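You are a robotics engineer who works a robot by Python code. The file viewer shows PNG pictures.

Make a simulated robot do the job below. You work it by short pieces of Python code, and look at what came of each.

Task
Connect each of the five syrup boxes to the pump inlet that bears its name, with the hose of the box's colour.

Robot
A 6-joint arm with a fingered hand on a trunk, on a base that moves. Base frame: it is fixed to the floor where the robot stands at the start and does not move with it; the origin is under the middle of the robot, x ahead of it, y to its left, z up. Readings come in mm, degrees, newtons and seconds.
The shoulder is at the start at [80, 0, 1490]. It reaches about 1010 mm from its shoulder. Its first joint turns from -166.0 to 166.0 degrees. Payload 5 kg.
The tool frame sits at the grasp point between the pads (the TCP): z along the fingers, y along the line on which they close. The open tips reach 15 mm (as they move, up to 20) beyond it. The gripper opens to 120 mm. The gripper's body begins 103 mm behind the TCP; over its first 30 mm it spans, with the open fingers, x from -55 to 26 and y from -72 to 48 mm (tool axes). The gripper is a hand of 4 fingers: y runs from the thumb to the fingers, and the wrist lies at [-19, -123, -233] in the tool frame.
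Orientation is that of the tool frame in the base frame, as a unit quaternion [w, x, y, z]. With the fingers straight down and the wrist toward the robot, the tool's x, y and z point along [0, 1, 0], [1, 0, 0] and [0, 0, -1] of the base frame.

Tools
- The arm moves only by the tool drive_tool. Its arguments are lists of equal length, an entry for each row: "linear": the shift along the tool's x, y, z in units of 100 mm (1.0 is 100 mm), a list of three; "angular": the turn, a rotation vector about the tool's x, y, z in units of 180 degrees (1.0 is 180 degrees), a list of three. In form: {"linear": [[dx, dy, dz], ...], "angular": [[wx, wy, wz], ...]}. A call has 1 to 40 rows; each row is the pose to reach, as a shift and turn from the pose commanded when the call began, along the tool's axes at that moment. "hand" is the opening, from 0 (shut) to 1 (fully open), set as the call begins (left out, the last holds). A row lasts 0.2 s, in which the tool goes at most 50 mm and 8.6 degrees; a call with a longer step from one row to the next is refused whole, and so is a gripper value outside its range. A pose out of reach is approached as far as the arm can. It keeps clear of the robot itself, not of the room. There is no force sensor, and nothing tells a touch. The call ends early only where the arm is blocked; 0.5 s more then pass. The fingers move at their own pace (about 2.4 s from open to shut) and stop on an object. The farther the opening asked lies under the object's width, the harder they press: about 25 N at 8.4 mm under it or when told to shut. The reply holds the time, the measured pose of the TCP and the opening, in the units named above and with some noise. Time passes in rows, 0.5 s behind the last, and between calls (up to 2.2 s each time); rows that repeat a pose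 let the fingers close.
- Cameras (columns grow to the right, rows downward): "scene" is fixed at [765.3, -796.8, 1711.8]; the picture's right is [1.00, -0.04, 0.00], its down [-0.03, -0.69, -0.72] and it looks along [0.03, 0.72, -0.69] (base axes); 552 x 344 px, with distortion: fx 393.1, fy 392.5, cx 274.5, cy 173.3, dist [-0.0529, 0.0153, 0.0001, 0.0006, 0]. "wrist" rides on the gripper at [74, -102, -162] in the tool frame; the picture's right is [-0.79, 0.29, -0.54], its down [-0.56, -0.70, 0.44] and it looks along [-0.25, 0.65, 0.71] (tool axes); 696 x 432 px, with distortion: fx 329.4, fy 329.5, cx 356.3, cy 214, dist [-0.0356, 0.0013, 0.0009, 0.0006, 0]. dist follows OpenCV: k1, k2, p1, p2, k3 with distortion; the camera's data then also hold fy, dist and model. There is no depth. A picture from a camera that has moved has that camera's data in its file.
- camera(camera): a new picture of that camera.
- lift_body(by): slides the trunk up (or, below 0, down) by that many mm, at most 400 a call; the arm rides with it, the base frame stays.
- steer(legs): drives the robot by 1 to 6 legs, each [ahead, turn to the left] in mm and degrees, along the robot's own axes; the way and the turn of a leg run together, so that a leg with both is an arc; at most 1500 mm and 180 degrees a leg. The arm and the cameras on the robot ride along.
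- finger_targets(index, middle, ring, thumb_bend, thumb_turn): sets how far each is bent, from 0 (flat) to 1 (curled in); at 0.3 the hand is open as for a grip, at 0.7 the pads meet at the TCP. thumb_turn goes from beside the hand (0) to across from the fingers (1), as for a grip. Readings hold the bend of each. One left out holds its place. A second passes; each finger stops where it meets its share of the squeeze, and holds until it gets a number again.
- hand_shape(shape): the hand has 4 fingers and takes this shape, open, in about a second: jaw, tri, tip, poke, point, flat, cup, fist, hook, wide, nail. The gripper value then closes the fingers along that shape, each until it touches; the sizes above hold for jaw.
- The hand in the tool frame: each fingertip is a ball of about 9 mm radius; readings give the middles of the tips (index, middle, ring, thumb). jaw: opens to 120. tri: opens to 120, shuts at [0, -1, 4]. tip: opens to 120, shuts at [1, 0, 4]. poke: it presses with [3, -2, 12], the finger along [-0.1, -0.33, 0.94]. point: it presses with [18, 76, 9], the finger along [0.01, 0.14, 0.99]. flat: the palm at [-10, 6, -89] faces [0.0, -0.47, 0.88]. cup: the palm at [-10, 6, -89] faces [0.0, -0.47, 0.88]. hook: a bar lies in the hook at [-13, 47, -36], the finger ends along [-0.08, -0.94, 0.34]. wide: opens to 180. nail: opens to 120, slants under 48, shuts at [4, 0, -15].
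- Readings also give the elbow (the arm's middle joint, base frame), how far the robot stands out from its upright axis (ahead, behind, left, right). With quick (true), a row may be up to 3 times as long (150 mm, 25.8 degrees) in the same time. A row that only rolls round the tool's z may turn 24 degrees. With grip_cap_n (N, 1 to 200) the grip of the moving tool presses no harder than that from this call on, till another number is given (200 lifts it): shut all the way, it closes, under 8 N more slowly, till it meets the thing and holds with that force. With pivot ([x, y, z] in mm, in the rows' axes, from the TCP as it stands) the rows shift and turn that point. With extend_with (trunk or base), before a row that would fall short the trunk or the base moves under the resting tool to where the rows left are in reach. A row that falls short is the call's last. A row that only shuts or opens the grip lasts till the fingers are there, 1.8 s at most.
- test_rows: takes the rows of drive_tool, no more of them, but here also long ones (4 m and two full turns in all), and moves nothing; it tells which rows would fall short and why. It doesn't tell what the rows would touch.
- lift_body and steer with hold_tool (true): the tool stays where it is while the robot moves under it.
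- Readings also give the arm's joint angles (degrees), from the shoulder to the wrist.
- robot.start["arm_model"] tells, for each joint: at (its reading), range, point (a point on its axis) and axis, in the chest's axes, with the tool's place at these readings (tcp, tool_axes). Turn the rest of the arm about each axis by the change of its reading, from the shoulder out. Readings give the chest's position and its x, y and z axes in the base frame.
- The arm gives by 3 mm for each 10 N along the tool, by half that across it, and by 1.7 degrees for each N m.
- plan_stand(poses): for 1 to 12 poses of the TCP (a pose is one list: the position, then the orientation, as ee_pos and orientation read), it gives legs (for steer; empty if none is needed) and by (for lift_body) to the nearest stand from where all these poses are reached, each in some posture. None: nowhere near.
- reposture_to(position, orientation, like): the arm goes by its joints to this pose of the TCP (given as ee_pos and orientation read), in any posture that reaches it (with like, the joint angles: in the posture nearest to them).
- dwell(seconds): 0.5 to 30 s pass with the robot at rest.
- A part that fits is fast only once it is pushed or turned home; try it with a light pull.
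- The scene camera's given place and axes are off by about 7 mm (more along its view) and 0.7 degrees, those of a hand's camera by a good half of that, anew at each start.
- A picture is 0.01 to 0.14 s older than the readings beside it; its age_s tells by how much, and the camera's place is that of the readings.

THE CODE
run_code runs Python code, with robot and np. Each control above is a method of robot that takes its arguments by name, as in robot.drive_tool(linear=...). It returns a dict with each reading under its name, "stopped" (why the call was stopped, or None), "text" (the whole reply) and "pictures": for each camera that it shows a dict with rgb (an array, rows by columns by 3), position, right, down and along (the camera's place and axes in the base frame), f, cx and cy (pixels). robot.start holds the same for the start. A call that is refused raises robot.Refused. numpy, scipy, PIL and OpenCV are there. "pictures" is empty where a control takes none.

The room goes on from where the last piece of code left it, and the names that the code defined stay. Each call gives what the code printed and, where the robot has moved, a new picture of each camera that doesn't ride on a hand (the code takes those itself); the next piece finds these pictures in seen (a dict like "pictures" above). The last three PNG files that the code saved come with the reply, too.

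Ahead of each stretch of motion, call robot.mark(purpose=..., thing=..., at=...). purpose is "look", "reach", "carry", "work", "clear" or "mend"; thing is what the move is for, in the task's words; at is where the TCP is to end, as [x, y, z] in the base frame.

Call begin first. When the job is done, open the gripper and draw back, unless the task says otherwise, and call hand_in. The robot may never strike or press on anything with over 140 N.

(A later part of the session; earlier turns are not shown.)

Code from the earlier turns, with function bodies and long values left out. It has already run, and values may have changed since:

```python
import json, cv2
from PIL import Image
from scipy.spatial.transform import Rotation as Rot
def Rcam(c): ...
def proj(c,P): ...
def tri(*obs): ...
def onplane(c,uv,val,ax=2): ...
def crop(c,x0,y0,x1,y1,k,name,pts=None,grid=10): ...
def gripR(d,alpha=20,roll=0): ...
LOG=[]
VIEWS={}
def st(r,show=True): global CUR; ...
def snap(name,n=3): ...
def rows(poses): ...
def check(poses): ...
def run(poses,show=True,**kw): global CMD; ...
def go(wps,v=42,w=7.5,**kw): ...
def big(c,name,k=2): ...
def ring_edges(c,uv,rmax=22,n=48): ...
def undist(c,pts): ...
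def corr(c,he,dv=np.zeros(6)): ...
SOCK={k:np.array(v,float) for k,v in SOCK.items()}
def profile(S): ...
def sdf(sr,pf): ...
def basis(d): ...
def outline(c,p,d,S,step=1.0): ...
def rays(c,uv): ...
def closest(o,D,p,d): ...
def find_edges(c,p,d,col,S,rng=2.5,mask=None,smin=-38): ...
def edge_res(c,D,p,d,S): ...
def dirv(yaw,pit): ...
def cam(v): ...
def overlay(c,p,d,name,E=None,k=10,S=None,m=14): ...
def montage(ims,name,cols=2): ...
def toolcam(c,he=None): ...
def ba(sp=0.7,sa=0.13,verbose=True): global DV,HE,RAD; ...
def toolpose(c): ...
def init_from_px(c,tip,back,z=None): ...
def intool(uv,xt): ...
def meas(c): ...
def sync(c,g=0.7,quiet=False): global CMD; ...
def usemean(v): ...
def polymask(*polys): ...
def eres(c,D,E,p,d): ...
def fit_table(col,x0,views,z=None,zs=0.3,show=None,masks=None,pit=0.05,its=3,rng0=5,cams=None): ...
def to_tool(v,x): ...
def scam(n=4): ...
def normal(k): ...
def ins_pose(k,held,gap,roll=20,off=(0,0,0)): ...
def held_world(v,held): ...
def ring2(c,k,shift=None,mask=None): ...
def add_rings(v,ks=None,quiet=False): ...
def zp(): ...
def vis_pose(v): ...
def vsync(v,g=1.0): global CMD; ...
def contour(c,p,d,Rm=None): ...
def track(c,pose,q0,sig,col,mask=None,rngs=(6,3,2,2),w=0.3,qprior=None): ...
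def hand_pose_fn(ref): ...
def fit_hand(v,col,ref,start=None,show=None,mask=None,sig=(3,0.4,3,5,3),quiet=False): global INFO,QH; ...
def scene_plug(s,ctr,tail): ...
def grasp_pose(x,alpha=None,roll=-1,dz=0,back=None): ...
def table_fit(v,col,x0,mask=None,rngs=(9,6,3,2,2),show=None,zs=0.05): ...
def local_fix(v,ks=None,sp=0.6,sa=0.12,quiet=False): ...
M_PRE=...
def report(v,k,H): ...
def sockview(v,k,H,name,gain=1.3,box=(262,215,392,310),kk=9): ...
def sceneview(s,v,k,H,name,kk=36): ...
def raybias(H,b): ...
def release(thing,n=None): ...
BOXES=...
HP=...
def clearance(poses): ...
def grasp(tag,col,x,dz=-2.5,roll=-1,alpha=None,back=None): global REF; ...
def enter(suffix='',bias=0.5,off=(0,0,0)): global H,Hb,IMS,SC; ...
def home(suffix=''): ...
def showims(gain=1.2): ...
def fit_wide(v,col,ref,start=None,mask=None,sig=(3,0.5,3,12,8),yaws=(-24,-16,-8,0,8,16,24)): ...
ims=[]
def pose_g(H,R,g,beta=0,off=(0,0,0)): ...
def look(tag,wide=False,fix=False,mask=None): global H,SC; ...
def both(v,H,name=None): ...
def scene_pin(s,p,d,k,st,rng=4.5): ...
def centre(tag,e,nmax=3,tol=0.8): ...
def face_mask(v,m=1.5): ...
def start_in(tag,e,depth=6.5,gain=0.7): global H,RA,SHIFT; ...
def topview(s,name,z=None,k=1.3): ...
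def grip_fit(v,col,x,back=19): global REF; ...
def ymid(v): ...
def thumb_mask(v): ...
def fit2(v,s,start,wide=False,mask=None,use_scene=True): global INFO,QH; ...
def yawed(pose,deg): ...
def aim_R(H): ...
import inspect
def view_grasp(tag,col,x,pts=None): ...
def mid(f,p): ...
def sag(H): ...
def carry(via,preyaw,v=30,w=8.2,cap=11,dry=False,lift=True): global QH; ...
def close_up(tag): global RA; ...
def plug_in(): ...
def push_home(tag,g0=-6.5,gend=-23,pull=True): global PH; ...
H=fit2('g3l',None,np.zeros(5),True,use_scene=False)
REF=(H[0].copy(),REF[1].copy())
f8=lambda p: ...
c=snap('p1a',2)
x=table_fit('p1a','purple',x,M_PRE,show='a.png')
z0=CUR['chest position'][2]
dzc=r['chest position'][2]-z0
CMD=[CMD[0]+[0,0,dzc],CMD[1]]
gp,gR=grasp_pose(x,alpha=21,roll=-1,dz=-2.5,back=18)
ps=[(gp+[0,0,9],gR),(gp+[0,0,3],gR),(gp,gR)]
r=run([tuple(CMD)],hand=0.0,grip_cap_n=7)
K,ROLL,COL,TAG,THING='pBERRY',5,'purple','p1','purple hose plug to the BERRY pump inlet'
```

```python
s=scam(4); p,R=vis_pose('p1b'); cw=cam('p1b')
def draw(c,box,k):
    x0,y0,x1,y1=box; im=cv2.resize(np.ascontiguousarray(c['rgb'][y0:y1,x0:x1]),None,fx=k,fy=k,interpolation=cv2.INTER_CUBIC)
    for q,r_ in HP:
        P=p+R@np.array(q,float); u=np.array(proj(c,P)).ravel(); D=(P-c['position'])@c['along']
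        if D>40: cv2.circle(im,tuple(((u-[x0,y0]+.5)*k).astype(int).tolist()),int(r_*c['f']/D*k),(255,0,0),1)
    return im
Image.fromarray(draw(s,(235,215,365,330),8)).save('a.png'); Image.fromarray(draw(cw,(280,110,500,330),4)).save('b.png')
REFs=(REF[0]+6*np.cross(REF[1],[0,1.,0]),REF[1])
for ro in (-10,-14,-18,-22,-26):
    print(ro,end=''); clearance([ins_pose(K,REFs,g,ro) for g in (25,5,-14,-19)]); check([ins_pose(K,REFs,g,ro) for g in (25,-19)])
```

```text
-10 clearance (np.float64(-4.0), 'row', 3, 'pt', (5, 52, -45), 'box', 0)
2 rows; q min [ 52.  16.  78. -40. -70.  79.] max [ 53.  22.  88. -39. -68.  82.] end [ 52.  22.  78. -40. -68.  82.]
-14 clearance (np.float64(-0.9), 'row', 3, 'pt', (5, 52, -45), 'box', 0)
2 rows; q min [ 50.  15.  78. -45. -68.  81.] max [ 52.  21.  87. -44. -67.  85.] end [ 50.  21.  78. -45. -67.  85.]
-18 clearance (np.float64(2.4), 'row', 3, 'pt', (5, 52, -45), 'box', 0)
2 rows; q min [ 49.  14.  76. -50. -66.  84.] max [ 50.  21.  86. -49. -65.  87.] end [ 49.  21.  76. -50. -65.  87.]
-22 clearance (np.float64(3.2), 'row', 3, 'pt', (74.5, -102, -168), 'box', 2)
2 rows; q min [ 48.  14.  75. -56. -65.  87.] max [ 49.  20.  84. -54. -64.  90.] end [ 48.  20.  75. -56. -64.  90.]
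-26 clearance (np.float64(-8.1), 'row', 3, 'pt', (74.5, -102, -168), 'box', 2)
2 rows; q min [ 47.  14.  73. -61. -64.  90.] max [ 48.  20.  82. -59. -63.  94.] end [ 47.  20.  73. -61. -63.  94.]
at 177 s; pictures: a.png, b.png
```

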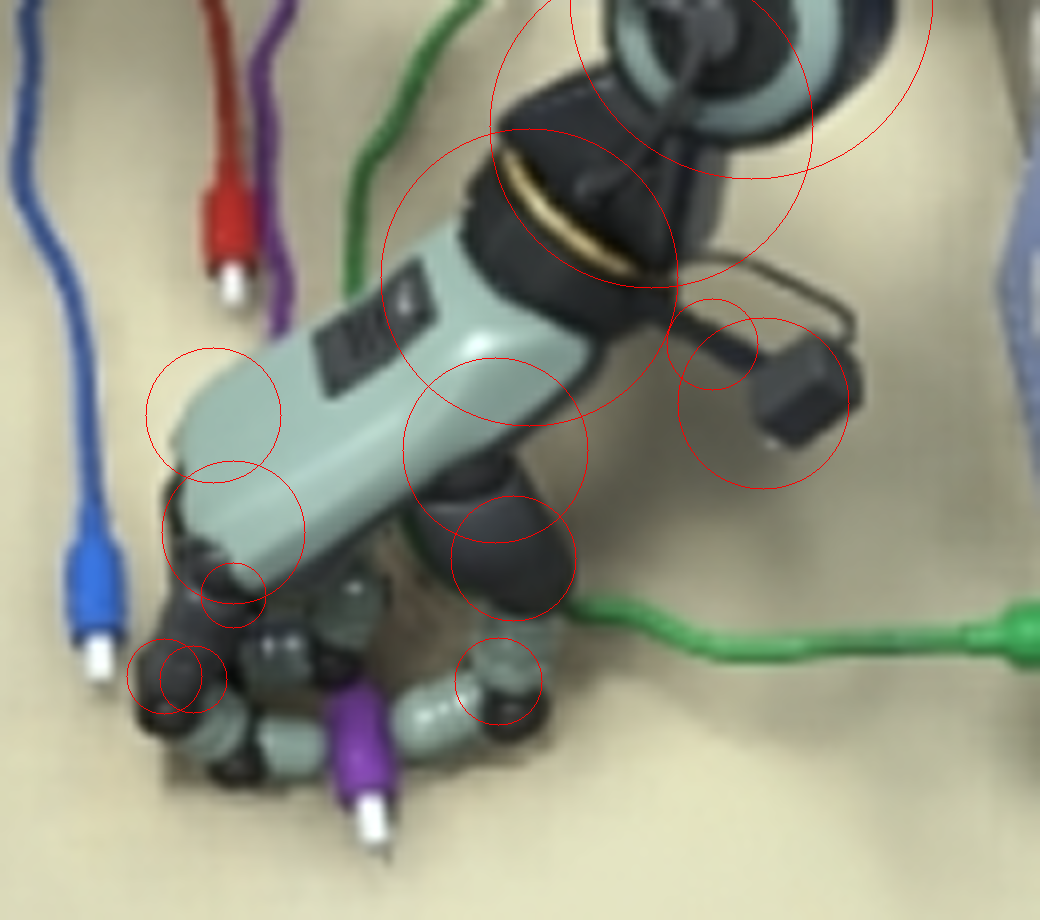

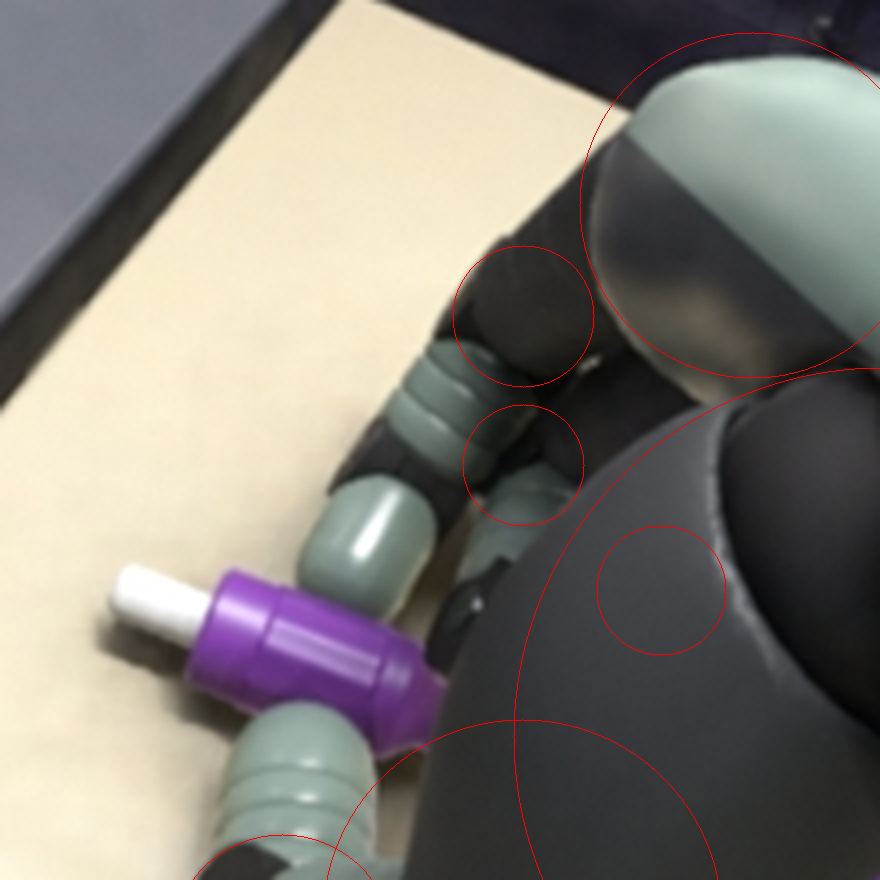

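```python
HP[10]=((5,51,-37),10); HP[0]=((75,-106,-172),19)
ROLL=-21
clearance([ins_pose(K,REFs,g,ROLL) for g in (25,5,-14,-19)])
vsync('p1b',0.6); CMD[0]=CMD[0]+[0,0,-1.0]
p0,R0=CMD; pe,Re=yawed(ins_pose(K,REF,42,ROLL),8); print(pe)
via=[mid(0.12,[803,-352,895]),mid(0.55,[880,-262,925])]
ps=carry(via,8,dry=True)
t=robot.test_rows(**rows(ps))['text']; print(t[:300])
if 'every row is in reach' in t and carry(via,8):
    print(CUR['gripper_width']); both(TAG+'c',H,'a.png')
```

```text
clearance (np.float64(4.2), 'row', 3, 'pt', (5, 51, -37), 'box', 0)
vsync [2.85 0.07 2.95] [-0.02 -0.43  0.37]
[ 958.24 -164.06  890.59]
16 rows; q min [  52.    9.   34.  -52. -100.   77.] max [ 74.  45.  91. -40. -57. 145.] end [ 52.  11.  87. -47. -57.  78.]
 clearance (np.float64(28.1), 'row', 12, 'pt', (5, 51, -37), 'box', 0)
every row is in reach
fingertips at the last pose, as now bent (base frame): [[975.0, -173.0, 908.0], [941.0, -148.0, 931.0], [917.0, -147.0, 931.0], [967.0, -141.0, 897.0]]
16 rows; q min [  52.    9.   34.  -52. -100.   77.] max [ 74.  45.  91. -40. -57. 145.] end [ 52.  11.  87. -47. -57.  78.]
 clearance (np.float64(28.1), 'row', 12, 'pt', (5, 51, -37), 'box', 0)
t 180.8 stopped None ee [ 973.2 -164.1  886.2] err [-2.04  0.23 -4.39] [ 0.24  0.45 -0.17] w 10.5 tips [4.6, 13.5, -13.9] [3.6, -19.1, -17.4] q [52.2, 11.0, 0.0, 87.4, -47.3, -57.5, 78.1] chest z 1423.2
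 p1c n 66 rms 0.36 scene row 219.86 vs 219.47 contrast 97 -> q [ 1.07 -0.64  0.57  1.98 -1.63]
 p1c tip rel socket (in,left,up) [-25.11   5.35  -1.98] yaw,pitch [6.58 2.05]
vsync [-0.93  1.14 -2.32] [ 0.29  0.21 -0.15]
 sag 1.1
10.5
 scene px tip,socket [354.76 219.67] [364.62 220.51]
at 181 s; pictures: scene, a.png
```

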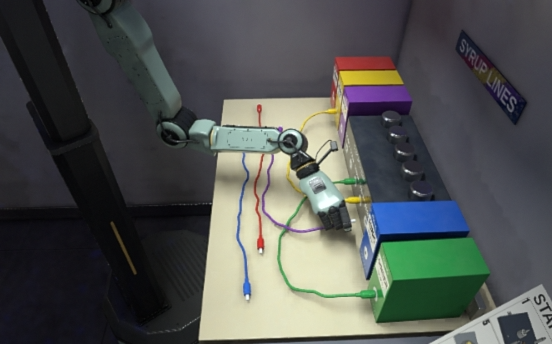

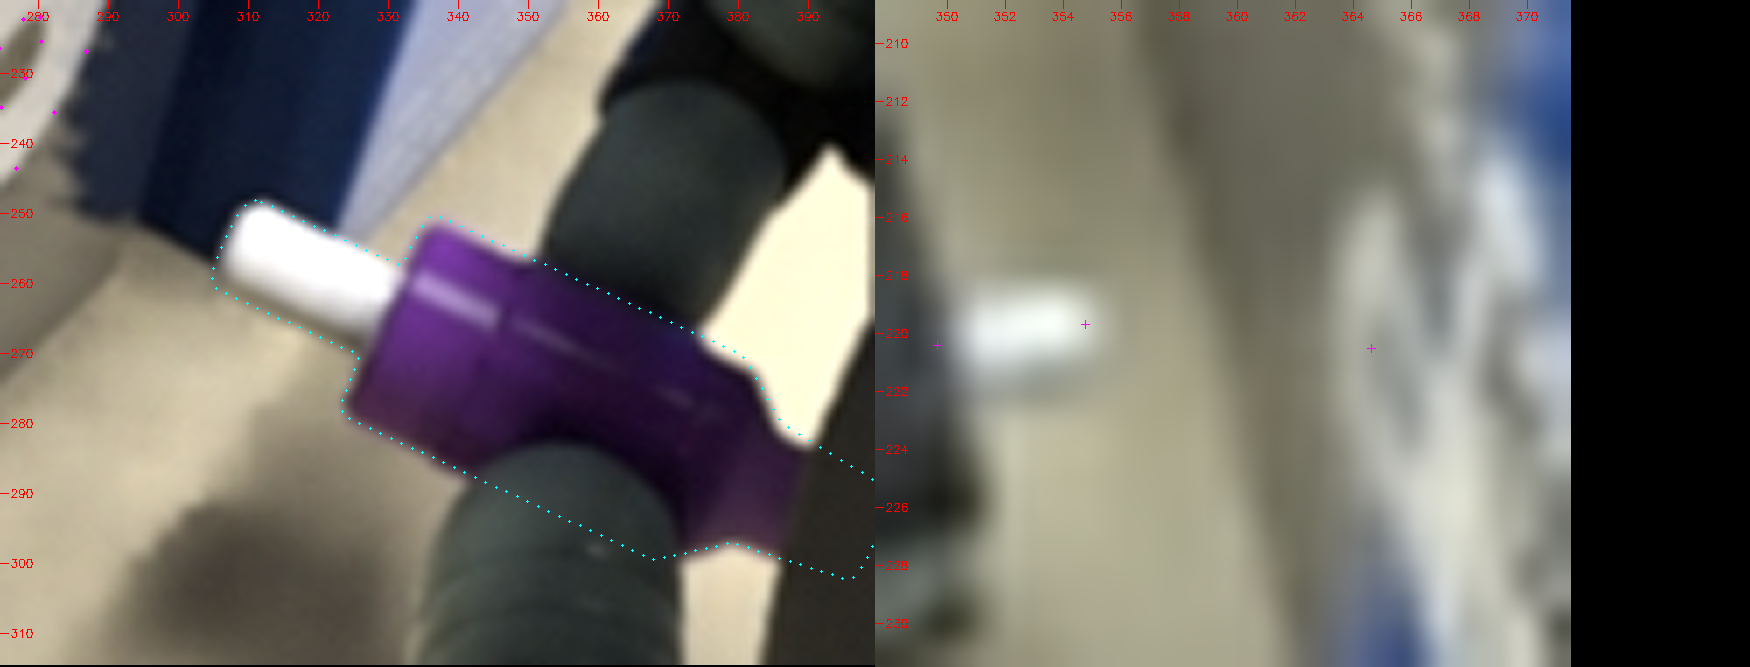

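```python
ok=plug_in()
```

```text
plug yaw 6.6 pitch 2.0 hand turns -5.3 0
t 182.2 stopped None ee [ 994.5 -167.5  891.3] err [ 0.52 -1.5   0.26] [-0.01 -0.05  0.2 ] w 10.6 tips [4.8, 14.3, -13.4] [3.8, -19.2, -16.5] q [50.1, 15.8, 0.0, 81.2, -51.7, -62.0, 85.0] chest z 1423.2
 p1d n 63 rms 0.33 scene row 220.85 vs 220.91 contrast 111 -> q [ 1.06 -0.51  1.03  3.09 -1.47]
 p1d tip rel socket (in,left,up) [-5.11 -1.47  0.9 ] yaw,pitch [0.36 2.33]
t 183.8 stopped None ee [1003.5 -166.8  888.8] err [-2.08 -1.9  -3.12] [ 0.01 -0.06  0.09] w 11.5 tips [4.7, 13.2, -13.6] [2.7, -18.1, -16.3] q [49.8, 17.1, 0.0, 79.2, -52.1, -61.9, 85.9] chest z 1421.6
 p1e n 54 rms 0.41 scene row 0.00 vs 0.00 contrast 0 -> q [ 0.17 -0.42  0.51  3.58  0.03]
 p1e tip rel socket (in,left,up) [ 3.28 -1.24 -1.36] yaw,pitch [-0.72  1.09]
 slip 0.9 sd 0.42
ENTERED
t 185.5 stopped None ee [1011.2 -167.6  893.2] err [-10.57  -2.8    0.05] [-0.06 -0.01 -0.45] w 10.7 tips [4.7, 13.2, -13.6] [-1.4, -16.1, -19.1] q [48.5, 20.0, 0.0, 74.8, -54.7, -64.3, 90.2] chest z 1422.3
t 186.6 stopped None ee [1008.9 -165.3  893.7] err [ 2.12 -0.74  0.55] [-0.03  0.07  0.02] w 9.8 tips [4.7, 13.2, -13.6] [1.5, -19.1, -16.3] q [48.6, 18.7, 0.0, 77.2, -54.1, -64.4, 89.0] chest z 1421.1
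 scene px tip,socket [354.76 219.67] [364.62 220.51]
 scene px tip,socket [362.88 220.78] [364.62 220.51]
 scene px tip,socket [365.85 221.17] [364.62 220.51]
at 187 s; pictures: scene, a.png
```

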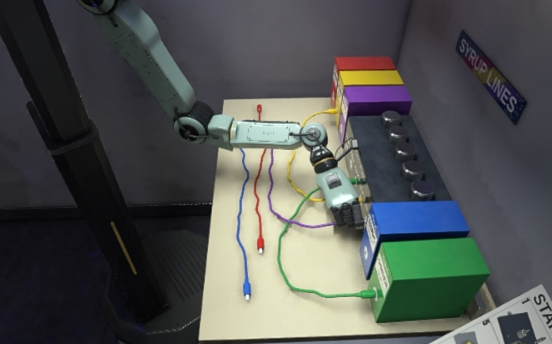

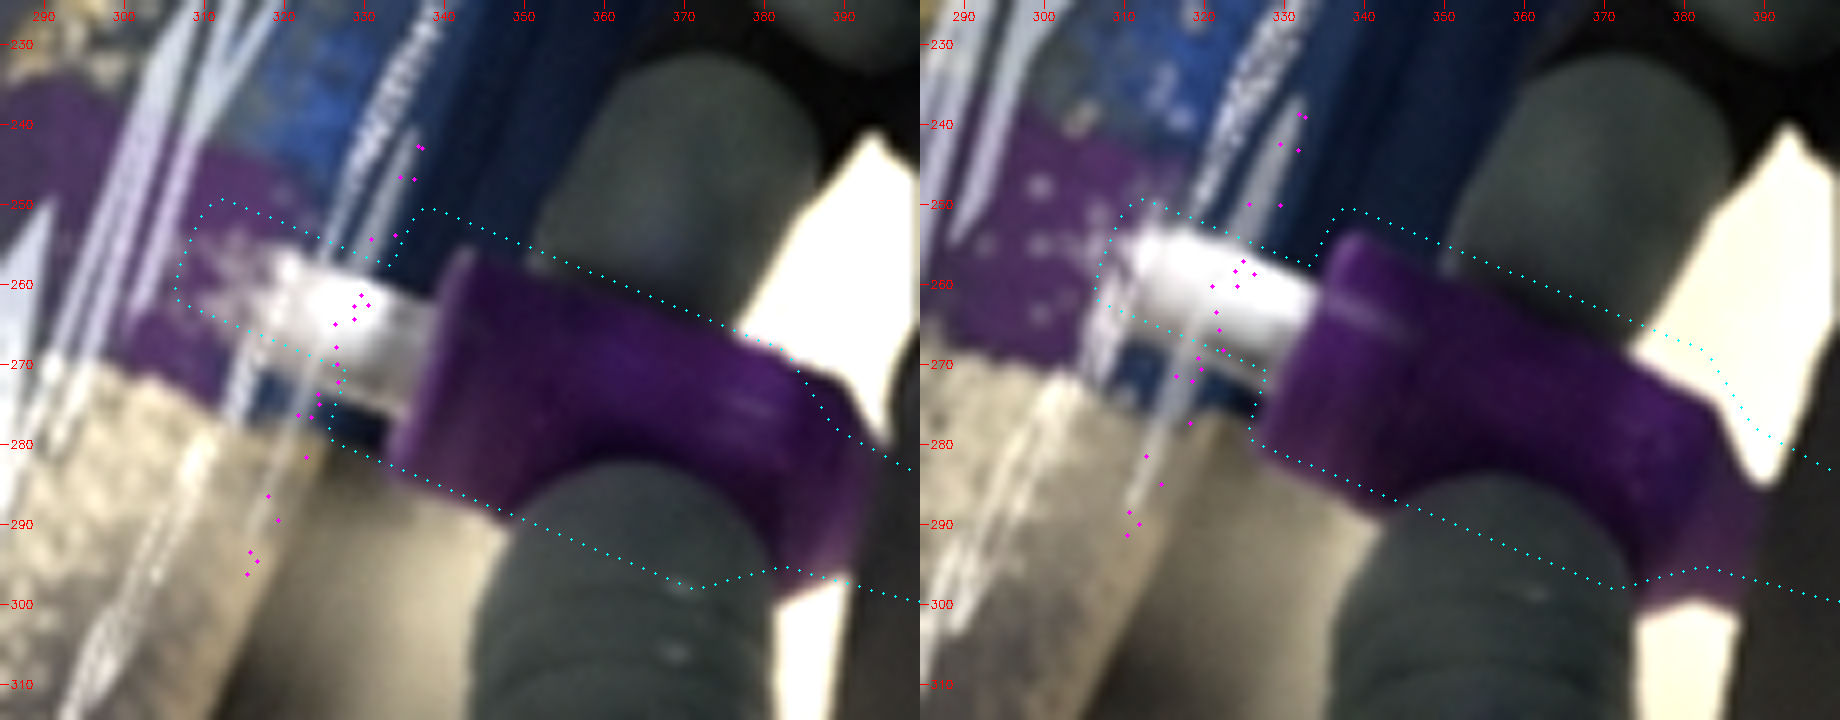

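```python
for r_ in LOG[-3:]: print(r_['text'][:700]); print('--')
ims=[cv2.resize(VIEWS[v]['rgb'],None,fx=1.3,fy=1.3,interpolation=cv2.INTER_CUBIC) for v in ('p1c','p1f')]
Image.fromarray(np.hstack(ims)).save('b.png')
s=scam(3); usemean('p1g'); p,R=vis_pose('p1g')
Image.fromarray(draw(s,(290,115,400,245),8)).save('a.png')
for v in ('p1d','p1e','p1f','p1g'):
    print(v,vis_pose(v)[0],VIEWS[v]['ee'])
```

```text
Traceback (most recent call last):
  File "code98", line 1, in <module>
    for r_ in LOG[-3:]: print(r_['text'][:700]); print('--')
                              ~~^^^^^^^^
KeyError: 'text'
at 187 s; pictures: none, as the robot has not moved
```

```python
for r_ in LOG[-3:]: print({k:v for k,v in r_.items() if k not in('pictures',)}); print('--')
ims=[cv2.resize(VIEWS[v]['rgb'],None,fx=1.3,fy=1.3,interpolation=cv2.INTER_CUBIC) for v in ('p1c','p1f')]
Image.fromarray(np.hstack(ims)).save('b.png')
s=scam(3); usemean('p1g'); p,R=vis_pose('p1g')
Image.fromarray(draw(s,(290,115,400,245),8)).save('a.png')
for v in ('p1d','p1e','p1f','p1g'):
    print(v,vis_pose(v)[0],VIEWS[v]['ee'])
```

```text
{'stopped': None, 'time': 183.8, 'ee_pos': [1003.5, -166.8, 888.8], 'orientation': [0.172, 0.967, 0.057, 0.18], 'gripper_width': 11.5, 'shape': 'nail', 'bend': [0.74, 1.0, 1.0, 0.48, 1.0], 'fingertips': [[4.7, 13.2, -13.6], [-10.9, -2.3, -69.4], [-32.9, -4.2, -76.6], [2.7, -18.1, -16.3]], 'joint angles': [49.8, 17.1, 0.0, 79.2, -52.1, -61.9, 85.9], 'elbow': [562.8, 109.8, 1045.4], "joints allow a turn about the tool's z of": [100.0, -230.0], 'trunk travel left (down, up)': [-702.0, 138.0], 'robot x, y, heading': [346.1, 104.9, 34.2], 'stands out': [506.0, 296.0, 338.0, 636.0], 'chest position': [346.5, 106.1, 1421.6], 'chest axes': [[0.8271, 0.562, 0.0003], [-0.562, 0.8271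, -0.0001], [-0.0003, -0.0001, 1.0]]}
--
{'stopped': None, 'time': 185.5, 'ee_pos': [1011.2, -167.6, 893.2], 'orientation': [0.18, 0.967, 0.031, 0.176], 'gripper_width': 10.7, 'shape': 'nail', 'bend': [0.74, 1.0, 1.0, 0.48, 1.0], 'fingertips': [[4.7, 13.2, -13.6], [-11.0, -3.5, -68.4], [-32.9, -4.2, -76.6], [-1.4, -16.1, -19.1]], 'joint angles': [48.5, 20.0, 0.0, 74.8, -54.7, -64.3, 90.2], 'elbow': [582.1, 104.4, 1054.2], "joints allow a turn about the tool's z of": [100.0, -230.0], 'trunk travel left (down, up)': [-702.0, 138.0], 'robot x, y, heading': [346.1, 104.8, 34.2], 'stands out': [521.0, 296.0, 338.0, 640.0], 'chest position': [342.3, 106.9, 1422.3], 'chest axes': [[0.8273, 0.5618, 0.0022], [-0.5618, 0.8273, -0.0016], [-0.0027, 0.0001, 1.0]]}
--
{'stopped': None, 'time': 186.6, 'ee_pos': [1008.9, -165.3, 893.7], 'orientation': [0.179, 0.967, 0.035, 0.176], 'gripper_width': 9.8, 'shape': 'nail', 'bend': [0.74, 1.0, 1.0, 0.48, 1.0], 'fingertips': [[4.7, 13.2, -13.6], [-11.0, -3.5, -68.4], [-33.6, -5.6, -77.9], [1.5, -19.1, -16.3]], 'joint angles': [48.6, 18.7, 0.0, 77.2, -54.1, -64.4, 89.0], 'elbow': [574.8, 112.2, 1053.4], "joints allow a turn about the tool's z of": [100.0, -230.0], 'trunk travel left (down, up)': [-702.0, 138.0], 'robot x, y, heading': [346.4, 105.0, 34.3], 'stands out': [518.0, 296.0, 338.0, 636.0], 'chest position': [348.1, 106.6, 1421.1], 'chest axes': [[0.8266, 0.5628, -0.0003], [-0.5628, 0.8266, 0.0005], [0.0005, -0.0002, 1.0]]}
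--
p1d [ 993.38 -166.69  891.38] [ 993.38 -166.69  891.38]
p1e [1002.65 -166.14  889.27] [1002.65 -166.14  889.27]
p1f [1011.6  -167.49  892.88] [1011.6  -167.49  892.88]
p1g [1008.01 -164.97  893.4 ] [1008.01 -164.97  893.4 ]
at 187 s; pictures: b.png, a.png
```

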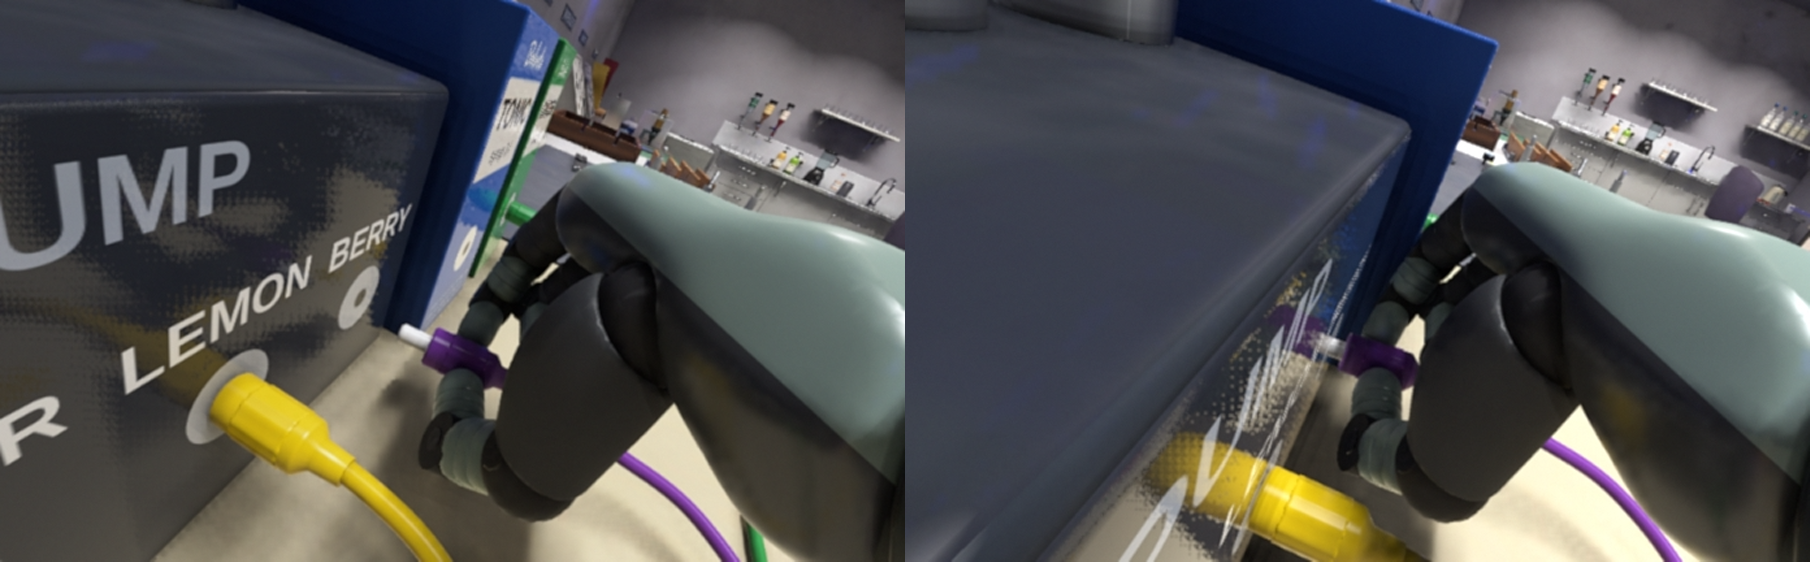

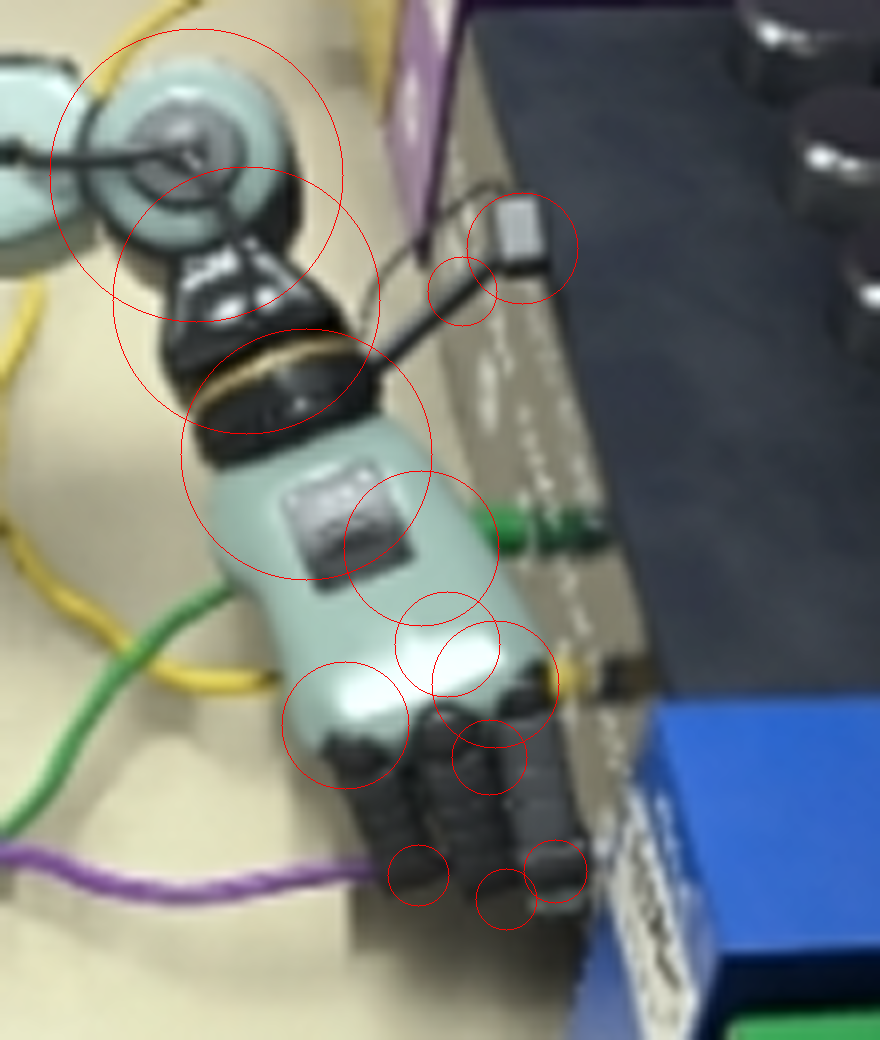

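```python
for r_ in LOG:
    if any(abs(r_['time']-t)<0.05 for t in (78.4,79.7,81.0,82.3,106.1,107.5,108.6,140.5,142.2,143.3,166.7,168.4,169.5,183.8,185.5,186.6)):
        print(r_['time'],r_['ee_pos'],r_['chest position'],r_['chest axes'][2],r_['fingertips'][3],r_['gripper_width'])
for v in ('p1e','p1f','p1g'):
    p,R=vis_pose(v); print(v,'pinch rel socket',p+R@np.array([3.6,-2.4,-15.3])-SOCK[K],'knuckle',p+R@np.array([5,52,-37]),'cam',p+R@np.array([74,-102,-162]))
crop(cam('p1c'),250,20,450,270,4,'a.png')
crop(s,345,190,400,270,12,'b.png',grid=5)
crop(cam('p1f'),300,130,460,300,6,'c.png')
```

```text
78.4 [1009.8, 347.8, 895.3] [347.6, 106.5, 1488.2] [0.0, 0.0, 1.0] [3.0, -19.1, -16.5] 9.9
79.7 [1021.5, 348.3, 893.5] [344.6, 106.6, 1489.2] [-0.0012, 0.0002, 1.0] [0.3, -16.4, -16.7] 8.8
81.0 [1026.2, 348.0, 895.0] [344.3, 106.7, 1489.2] [-0.0015, 0.0003, 1.0] [1.1, -17.0, -16.7] 8.2
82.3 [1020.5, 349.2, 895.3] [346.3, 107.2, 1489.6] [0.0006, 0.0, 1.0] [4.8, -19.0, -16.2] 8.3
106.1 [1000.6, -85.3, 896.2] [346.3, 106.8, 1488.6] [-0.0002, -0.0003, 1.0] [3.6, -18.0, -16.0] 7.8
107.5 [1013.5, -85.1, 895.7] [346.0, 105.6, 1489.7] [-0.0008, 0.0, 1.0] [1.6, -16.6, -15.4] 5.5
108.6 [1010.0, -84.2, 897.9] [347.8, 106.5, 1489.2] [0.001, -0.0001, 1.0] [4.4, -17.9, -16.2] 6.3
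140.5 [978.6, -365.2, 890.1] [346.0, 107.0, 1444.9] [-0.0006, -0.0003, 1.0] [1.7, -12.9, -17.3] 14.2
142.2 [991.8, -364.2, 890.3] [343.9, 106.1, 1444.7] [-0.0016, 0.0, 1.0] [-0.9, -11.7, -19.1] 14.0
143.3 [988.0, -363.3, 892.2] [347.8, 106.1, 1444.9] [0.0003, -0.0001, 1.0] [1.7, -12.6, -17.3] 13.9
166.7 [1008.1, -10.5, 896.5] [346.2, 106.9, 1444.4] [-0.0001, -0.0002, 1.0] [3.0, -19.6, -15.9] 6.9
168.4 [1021.7, -10.4, 895.7] [346.7, 106.5, 1445.8] [-0.0009, 0.0001, 1.0] [-0.1, -18.1, -16.4] 5.4
169.5 [1015.1, -10.3, 897.1] [346.8, 105.9, 1443.7] [0.001, -0.0002, 1.0] [5.9, -19.1, -14.8] 5.4
183.8 [1003.5, -166.8, 888.8] [346.5, 106.1, 1421.6] [-0.0003, -0.0001, 1.0] [2.7, -18.1, -16.3] 11.5
185.5 [1011.2, -167.6, 893.2] [342.3, 106.9, 1422.3] [-0.0027, 0.0001, 1.0] [-1.4, -16.1, -19.1] 10.7
186.6 [1008.9, -165.3, 893.7] [348.1, 106.6, 1421.1] [0.0005, -0.0002, 1.0] [1.5, -19.1, -16.3] 9.8
p1e pinch rel socket [-29.73  -0.4   -1.5 ] knuckle [ 996.21 -202.3   941.7 ] cam [1007.08   -7.52 1019.43]
p1f pinch rel socket [-20.43  -1.54   2.04] knuckle [1003.06 -202.91  945.52] cam [1023.95   -8.45 1022.01]
p1g pinch rel socket [-24.04   0.97   2.57] knuckle [ 999.86 -200.44  946.06] cam [1019.6    -5.83 1022.5 ]
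at 187 s; pictures: a.png, b.png, c.png
```

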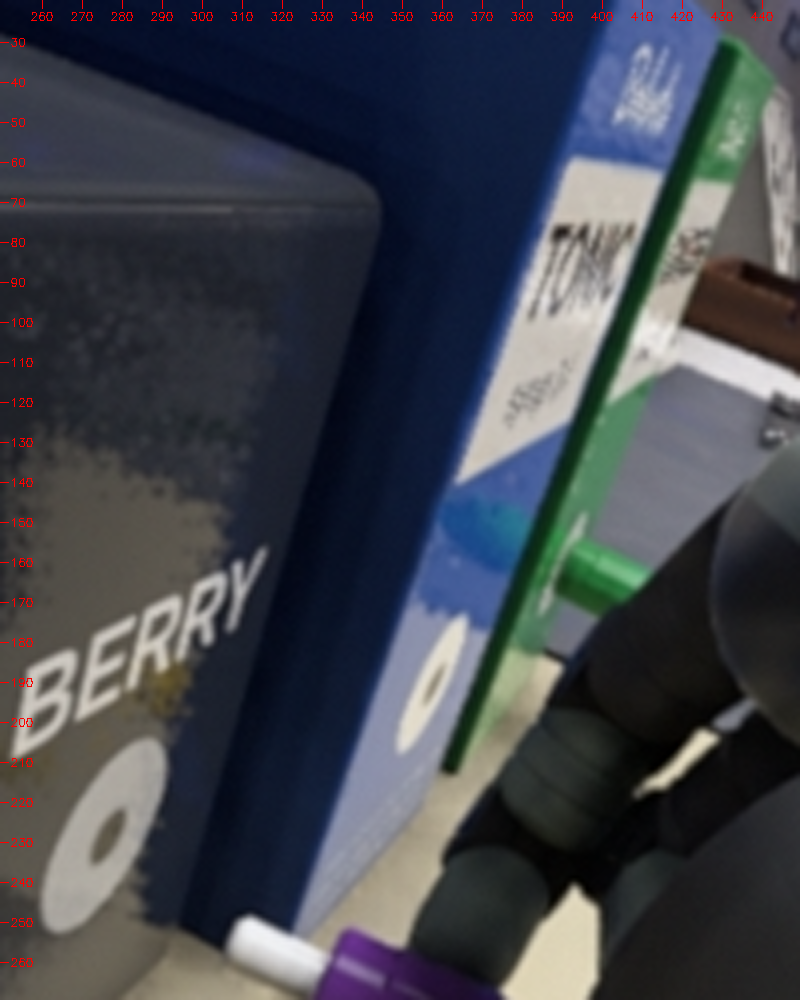

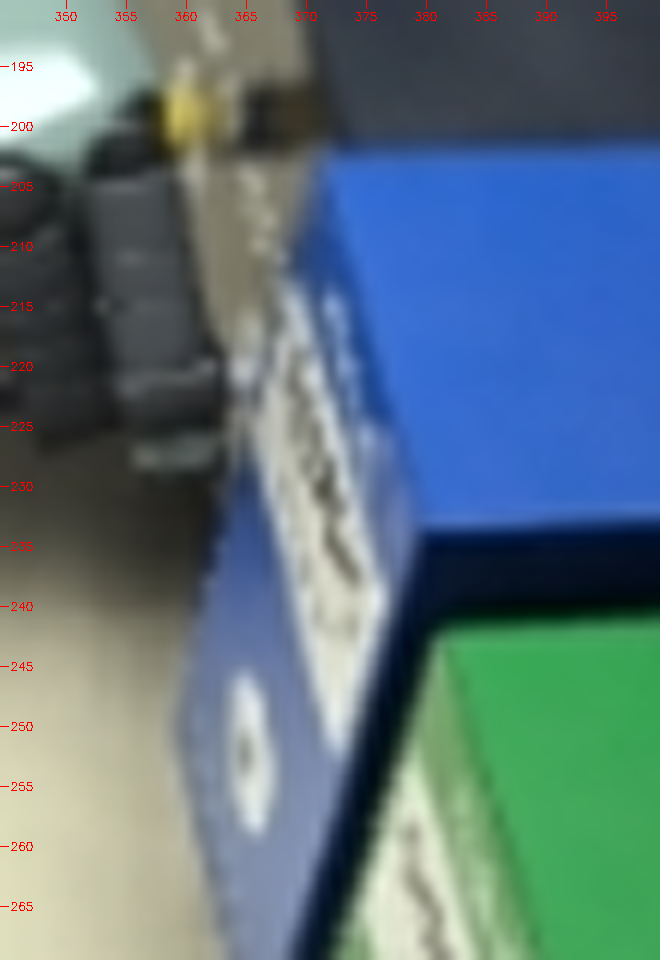

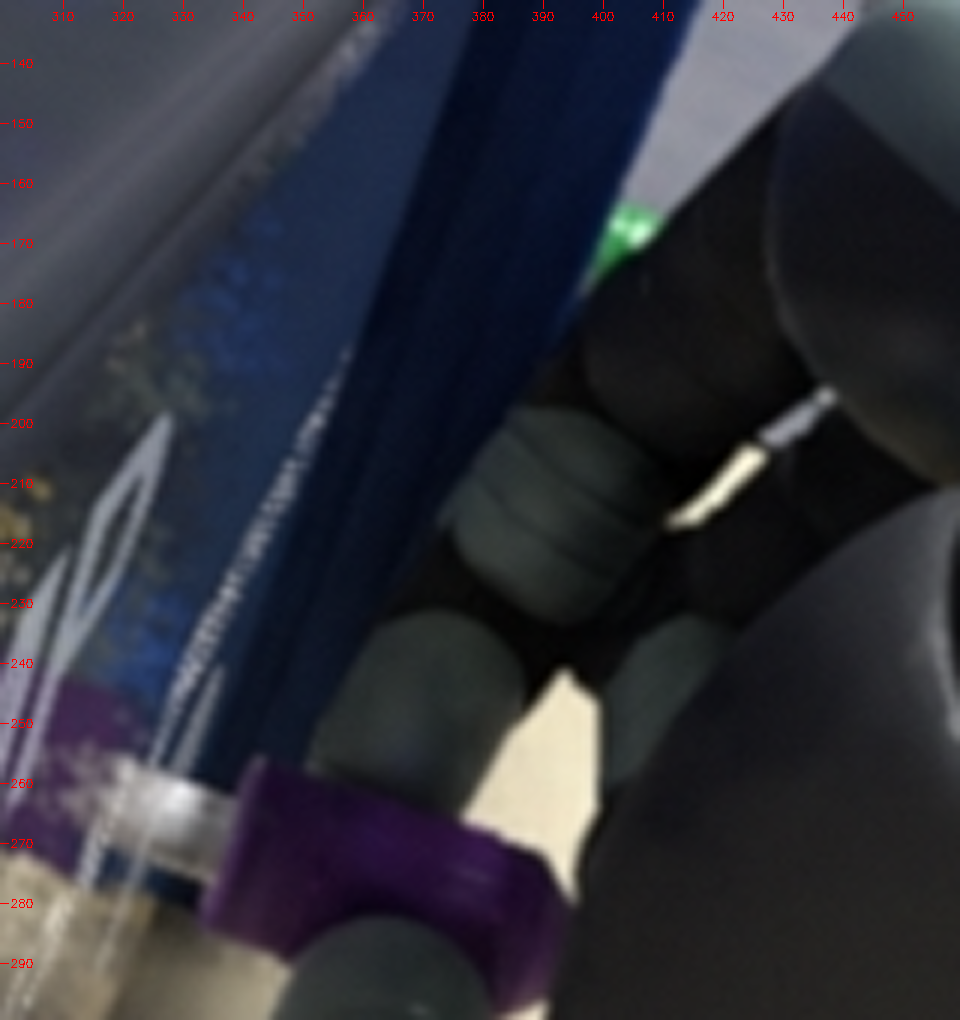

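```python
cc=cam('p1c'); n=normal('TONIC')
def ray(c,u):
    z=undist(c,np.array([u],float))[0]; d=np.r_[z,1]@Rcam(c); return d/np.linalg.norm(d)
for u in ((399,24),(380,82),(360,143),(341,198),(323,252)):
    d=ray(cc,u); t=((SOCK['TONIC']-cc['position'])@n)/(d@n); print(u,(cc['position']+t*d).round(1))
for z in (1040,1041): print('scene corner',onplane(s,(371.5,202.3),z),onplane(s,(379.5,233.5),z))
print(onplane(s,(359,251),850.2))
def tri(c1,u1,c2,u2):
    d1,d2=ray(c1,u1),ray(c2,u2); t=np.linalg.lstsq(np.stack([d1,-d2],1),c2['position']-c1['position'],rcond=None)[0]
    A,B=c1['position']+t[0]*d1,c2['position']+t[1]*d2; return (A+B)/2,np.linalg.norm(A-B)
p,R=vis_pose('p1g')
for nm,u1,u2 in (('PIP',(402,195),(359,222)),):
    P,e=tri(cam('p1g'),u1,s,u2); print(nm,P,e,R.T@(P-p))
s0=VIEWS['g3a2'].get('scene')
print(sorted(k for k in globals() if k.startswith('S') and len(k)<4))
```

```text
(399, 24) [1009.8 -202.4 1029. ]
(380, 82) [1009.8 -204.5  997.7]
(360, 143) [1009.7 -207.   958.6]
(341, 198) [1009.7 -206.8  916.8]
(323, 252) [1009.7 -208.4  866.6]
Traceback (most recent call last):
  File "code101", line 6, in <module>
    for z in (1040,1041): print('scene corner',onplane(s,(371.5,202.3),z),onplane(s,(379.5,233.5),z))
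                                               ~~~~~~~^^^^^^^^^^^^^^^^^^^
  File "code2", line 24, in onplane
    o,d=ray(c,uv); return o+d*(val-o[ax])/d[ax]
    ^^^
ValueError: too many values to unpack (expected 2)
at 187 s; pictures: none, as the robot has not moved
```

```python
import linecache,re
src=''.join(linecache.getlines('code2')); m=re.search(r'def ray\(.*?(?=\ndef )',src,re.S); print(m.group(0)); exec(m.group(0))
for z in (1040,1041): print('scene corner',onplane(s,(371.5,202.3),z),onplane(s,(379.5,233.5),z))
print(onplane(s,(359,251),850.2))
def tri2(c1,u1,c2,u2):
    (o1,d1),(o2,d2)=ray(c1,u1),ray(c2,u2); t=np.linalg.lstsq(np.stack([d1,-d2],1),o2-o1,rcond=None)[0]
    A,B=o1+t[0]*d1,o2+t[1]*d2; return (A+B)/2,np.linalg.norm(A-B)
p,R=vis_pose('p1g')
P,e=tri2(cam('p1g'),(402,195),s,(359,222)); print('PIP',P,e,R.T@(P-p))
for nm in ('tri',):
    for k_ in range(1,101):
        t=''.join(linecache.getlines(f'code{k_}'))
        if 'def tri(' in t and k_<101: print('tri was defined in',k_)
BOXES[0]=((1009,-302,850),(1215,-206,1041))
Pm=np.array([3.6,-2.4,-15.3]); n=normal(K); a=np.cross([0,0,1],n)
def poseK(al,ro,ya,along):
    R=Rot.from_euler('z',ya,degrees=True).as_matrix()@gripR(n,al,ro); return SOCK[K]+along*n+[0,0,1.5]-R@Pm,R
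for al,ro,ya in ((21,-21,0),(31,-21,-7),(35,-21,-7),(35,-24,-8),(38,-22,-10),(40,-21,-5)):
    pp,RR=poseK(al,ro,ya,-20.4 if ya==0 else -14); print(al,ro,ya,'knuckle',(pp+RR@[5,52,-37]).round(1),'thumb knuckle',(pp+RR@[3,-45,-26]).round(1),'thumb base',(pp+RR@[3,-50,-70]).round(1),'cam',(pp+RR@[75,-106,-172]).round(0),end=''); clearance([(pp,RR)]); check([(pp,RR)])
```

```text
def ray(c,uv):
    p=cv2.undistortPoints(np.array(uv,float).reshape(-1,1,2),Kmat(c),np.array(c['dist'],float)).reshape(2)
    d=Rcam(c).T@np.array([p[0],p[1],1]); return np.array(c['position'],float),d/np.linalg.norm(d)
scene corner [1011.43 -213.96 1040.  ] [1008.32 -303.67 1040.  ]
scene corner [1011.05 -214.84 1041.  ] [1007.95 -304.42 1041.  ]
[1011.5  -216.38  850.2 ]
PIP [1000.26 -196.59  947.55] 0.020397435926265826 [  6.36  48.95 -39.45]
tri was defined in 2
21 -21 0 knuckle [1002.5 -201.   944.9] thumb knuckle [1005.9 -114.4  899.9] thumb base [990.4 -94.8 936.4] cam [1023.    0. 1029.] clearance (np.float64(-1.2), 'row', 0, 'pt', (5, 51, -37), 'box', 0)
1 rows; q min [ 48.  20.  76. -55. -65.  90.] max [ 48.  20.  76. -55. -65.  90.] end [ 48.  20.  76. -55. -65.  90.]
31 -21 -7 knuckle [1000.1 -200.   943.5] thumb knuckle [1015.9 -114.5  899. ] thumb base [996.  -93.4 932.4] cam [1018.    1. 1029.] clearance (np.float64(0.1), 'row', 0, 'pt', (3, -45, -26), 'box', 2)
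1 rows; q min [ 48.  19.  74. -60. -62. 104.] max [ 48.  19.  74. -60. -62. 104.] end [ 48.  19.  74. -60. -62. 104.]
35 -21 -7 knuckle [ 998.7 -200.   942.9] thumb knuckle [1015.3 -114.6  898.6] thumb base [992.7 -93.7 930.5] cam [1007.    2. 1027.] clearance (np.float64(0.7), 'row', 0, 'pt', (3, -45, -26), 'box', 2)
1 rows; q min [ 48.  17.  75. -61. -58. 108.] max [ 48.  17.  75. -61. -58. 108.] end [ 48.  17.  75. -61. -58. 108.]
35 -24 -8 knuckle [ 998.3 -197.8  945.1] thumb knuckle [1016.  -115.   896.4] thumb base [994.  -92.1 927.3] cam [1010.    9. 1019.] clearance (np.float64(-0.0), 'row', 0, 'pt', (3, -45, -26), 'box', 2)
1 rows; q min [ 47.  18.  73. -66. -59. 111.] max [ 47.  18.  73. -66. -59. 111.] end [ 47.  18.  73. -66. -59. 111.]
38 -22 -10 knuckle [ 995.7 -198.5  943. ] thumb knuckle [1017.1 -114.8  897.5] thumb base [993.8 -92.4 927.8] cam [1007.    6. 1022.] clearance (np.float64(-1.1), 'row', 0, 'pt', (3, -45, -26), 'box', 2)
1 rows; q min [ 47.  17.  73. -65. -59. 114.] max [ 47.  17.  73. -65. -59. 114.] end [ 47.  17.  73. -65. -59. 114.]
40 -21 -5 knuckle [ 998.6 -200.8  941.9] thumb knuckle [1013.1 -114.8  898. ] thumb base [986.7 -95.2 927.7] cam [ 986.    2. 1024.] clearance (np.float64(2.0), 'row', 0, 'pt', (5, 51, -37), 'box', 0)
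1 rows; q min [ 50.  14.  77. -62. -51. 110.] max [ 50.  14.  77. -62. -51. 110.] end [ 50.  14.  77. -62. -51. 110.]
at 187 s; pictures: none, as the robot has not moved
```

```python
src=''.join(linecache.getlines('code2')); m=re.search(r'def tri\(.*?(?=\ndef |\n[a-zA-Z])',src,re.S); exec(m.group(0))
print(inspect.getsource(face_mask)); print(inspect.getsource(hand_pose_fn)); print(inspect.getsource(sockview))
Hs=H; QHs=QH.copy(); ims=[]
for v,st_ in (('p1e',QHs),('p1f',QHs+[-3.5,0,1,0,0]),('p1g',QHs+[0,0,1,0,0])):
    Hv=fit2(v,None,st_,mask=face_mask(v),use_scene=False); e=report(v,K,Hv); p,d=held_world(v,Hv)
    for L in (14-e[0],-19):
        w=p+L*d-SOCK[K]; print('   axis at',round(w@n,1),'left',round(w@a,2),'up',round(w[2],2))
    print('   sag',sag(Hv)); ims.append(sockview(v,K,Hv,INFO['E'],gain=2.0,box=(295,232,400,305),kk=6))
montage(ims,'a.png')
```

```text
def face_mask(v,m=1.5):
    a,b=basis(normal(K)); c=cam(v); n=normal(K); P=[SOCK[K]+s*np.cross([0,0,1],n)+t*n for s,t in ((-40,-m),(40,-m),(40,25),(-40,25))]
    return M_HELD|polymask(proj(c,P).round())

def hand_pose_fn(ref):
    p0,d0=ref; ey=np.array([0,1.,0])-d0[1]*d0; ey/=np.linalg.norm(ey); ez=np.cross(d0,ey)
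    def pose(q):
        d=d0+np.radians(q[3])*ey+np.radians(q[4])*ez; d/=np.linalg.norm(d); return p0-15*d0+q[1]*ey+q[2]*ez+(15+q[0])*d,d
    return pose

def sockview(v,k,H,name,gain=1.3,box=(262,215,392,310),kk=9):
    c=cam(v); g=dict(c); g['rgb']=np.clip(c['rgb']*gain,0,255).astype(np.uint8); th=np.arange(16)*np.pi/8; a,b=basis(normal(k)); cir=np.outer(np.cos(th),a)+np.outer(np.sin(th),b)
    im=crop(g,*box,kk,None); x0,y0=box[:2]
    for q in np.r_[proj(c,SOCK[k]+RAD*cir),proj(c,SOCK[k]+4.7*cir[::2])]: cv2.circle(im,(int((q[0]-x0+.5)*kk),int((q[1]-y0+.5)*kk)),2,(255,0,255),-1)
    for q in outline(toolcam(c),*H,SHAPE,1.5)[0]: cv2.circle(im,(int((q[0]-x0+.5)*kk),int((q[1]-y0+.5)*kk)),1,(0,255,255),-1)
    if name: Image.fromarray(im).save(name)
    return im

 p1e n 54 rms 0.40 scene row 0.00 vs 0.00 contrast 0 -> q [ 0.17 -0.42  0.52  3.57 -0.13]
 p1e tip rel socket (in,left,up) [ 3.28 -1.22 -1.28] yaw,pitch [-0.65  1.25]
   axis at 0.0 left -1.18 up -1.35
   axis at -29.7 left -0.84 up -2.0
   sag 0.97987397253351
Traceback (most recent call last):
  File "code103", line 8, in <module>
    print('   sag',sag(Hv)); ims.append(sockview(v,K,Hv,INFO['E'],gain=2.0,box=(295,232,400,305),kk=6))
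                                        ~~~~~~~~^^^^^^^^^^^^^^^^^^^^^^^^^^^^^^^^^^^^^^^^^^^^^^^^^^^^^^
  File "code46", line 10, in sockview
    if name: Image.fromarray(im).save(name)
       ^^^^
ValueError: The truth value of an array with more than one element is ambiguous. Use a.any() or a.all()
at 187 s; pictures: none, as the robot has not moved
```

```python
ims=[]
for v,st_ in (('p1e',QHs),('p1f',QHs+[-3.5,0,1,0,0]),('p1g',QHs+[0,0,1,0,0])):
    Hv=fit2(v,None,st_,mask=face_mask(v),use_scene=False); e=report(v,K,Hv); p,d=held_world(v,Hv)
    for L in (14-e[0],-19):
        w=p+L*d-SOCK[K]; print('   axis at',round(w@n,1),'left',round(w@a,2),'up',round(w[2],2))
    print('   sag',sag(Hv)); ims.append(sockview(v,K,Hv,None,gain=2.0,box=(295,232,400,305),kk=6))
montage(ims,'a.png')
montage([sockview(v,K,Hv,None,gain=1.2,box=(295,225,355,295),kk=12) for v in ('p1d','p1e')],'b.png')
print(SOCK)
```

```text
p1e n 54 rms 0.40 scene row 0.00 vs 0.00 contrast 0 -> q [ 0.17 -0.42  0.52  3.57 -0.13]
 p1e tip rel socket (in,left,up) [ 3.28 -1.22 -1.28] yaw,pitch [-0.65  1.25]
   axis at 0.0 left -1.18 up -1.35
   axis at -29.7 left -0.84 up -2.0
   sag 0.97987397253351
 p1f n 40 rms 0.32 scene row 0.00 vs 0.00 contrast 0 -> q [-3.6   0.13  1.82 -3.08  1.64]
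 p1f tip rel socket (in,left,up) [ 8.8  -2.22 -0.51] yaw,pitch [ 1.89 -2.56]
   axis at 0.0 left -2.51 up -0.12
   axis at -24.2 left -3.31 up 0.96
   sag 2.1850766423927857
 p1g n 46 rms 0.32 scene row 0.00 vs 0.00 contrast 0 -> q [-0.42 -0.74  2.42  2.81  0.11]
 p1g tip rel socket (in,left,up) [ 8.34 -1.31  0.68] yaw,pitch [-2.66  0.83]
   axis at 0.0 left -0.93 up 0.56
   axis at -24.6 left 0.22 up 0.21
   sag 2.865190538007678
{'COLA': array([1040.3 ,  446.91,  904.43]), 'LEMON': array([1038.58,  346.83,  904.42]), 'BERRY': array([1036.85,  246.84,  904.55]), 'pTONIC': array([1035.12,  141.82,  904.51]), 'pCOLA': array([1033.87,   66.83,  904.51]), 'pGINGER': array([1032.6 ,   -8.14,  904.52]), 'pLEMON': array([1031.31,  -83.12,  904.51]), 'pBERRY': array([1030.  , -158.1 ,  904.51]), 'TONIC': array([1008.96, -256.62,  905.02]), 'GINGER': array([1006.96, -368.41,  904.64])}
at 187 s; pictures: a.png, b.png
```

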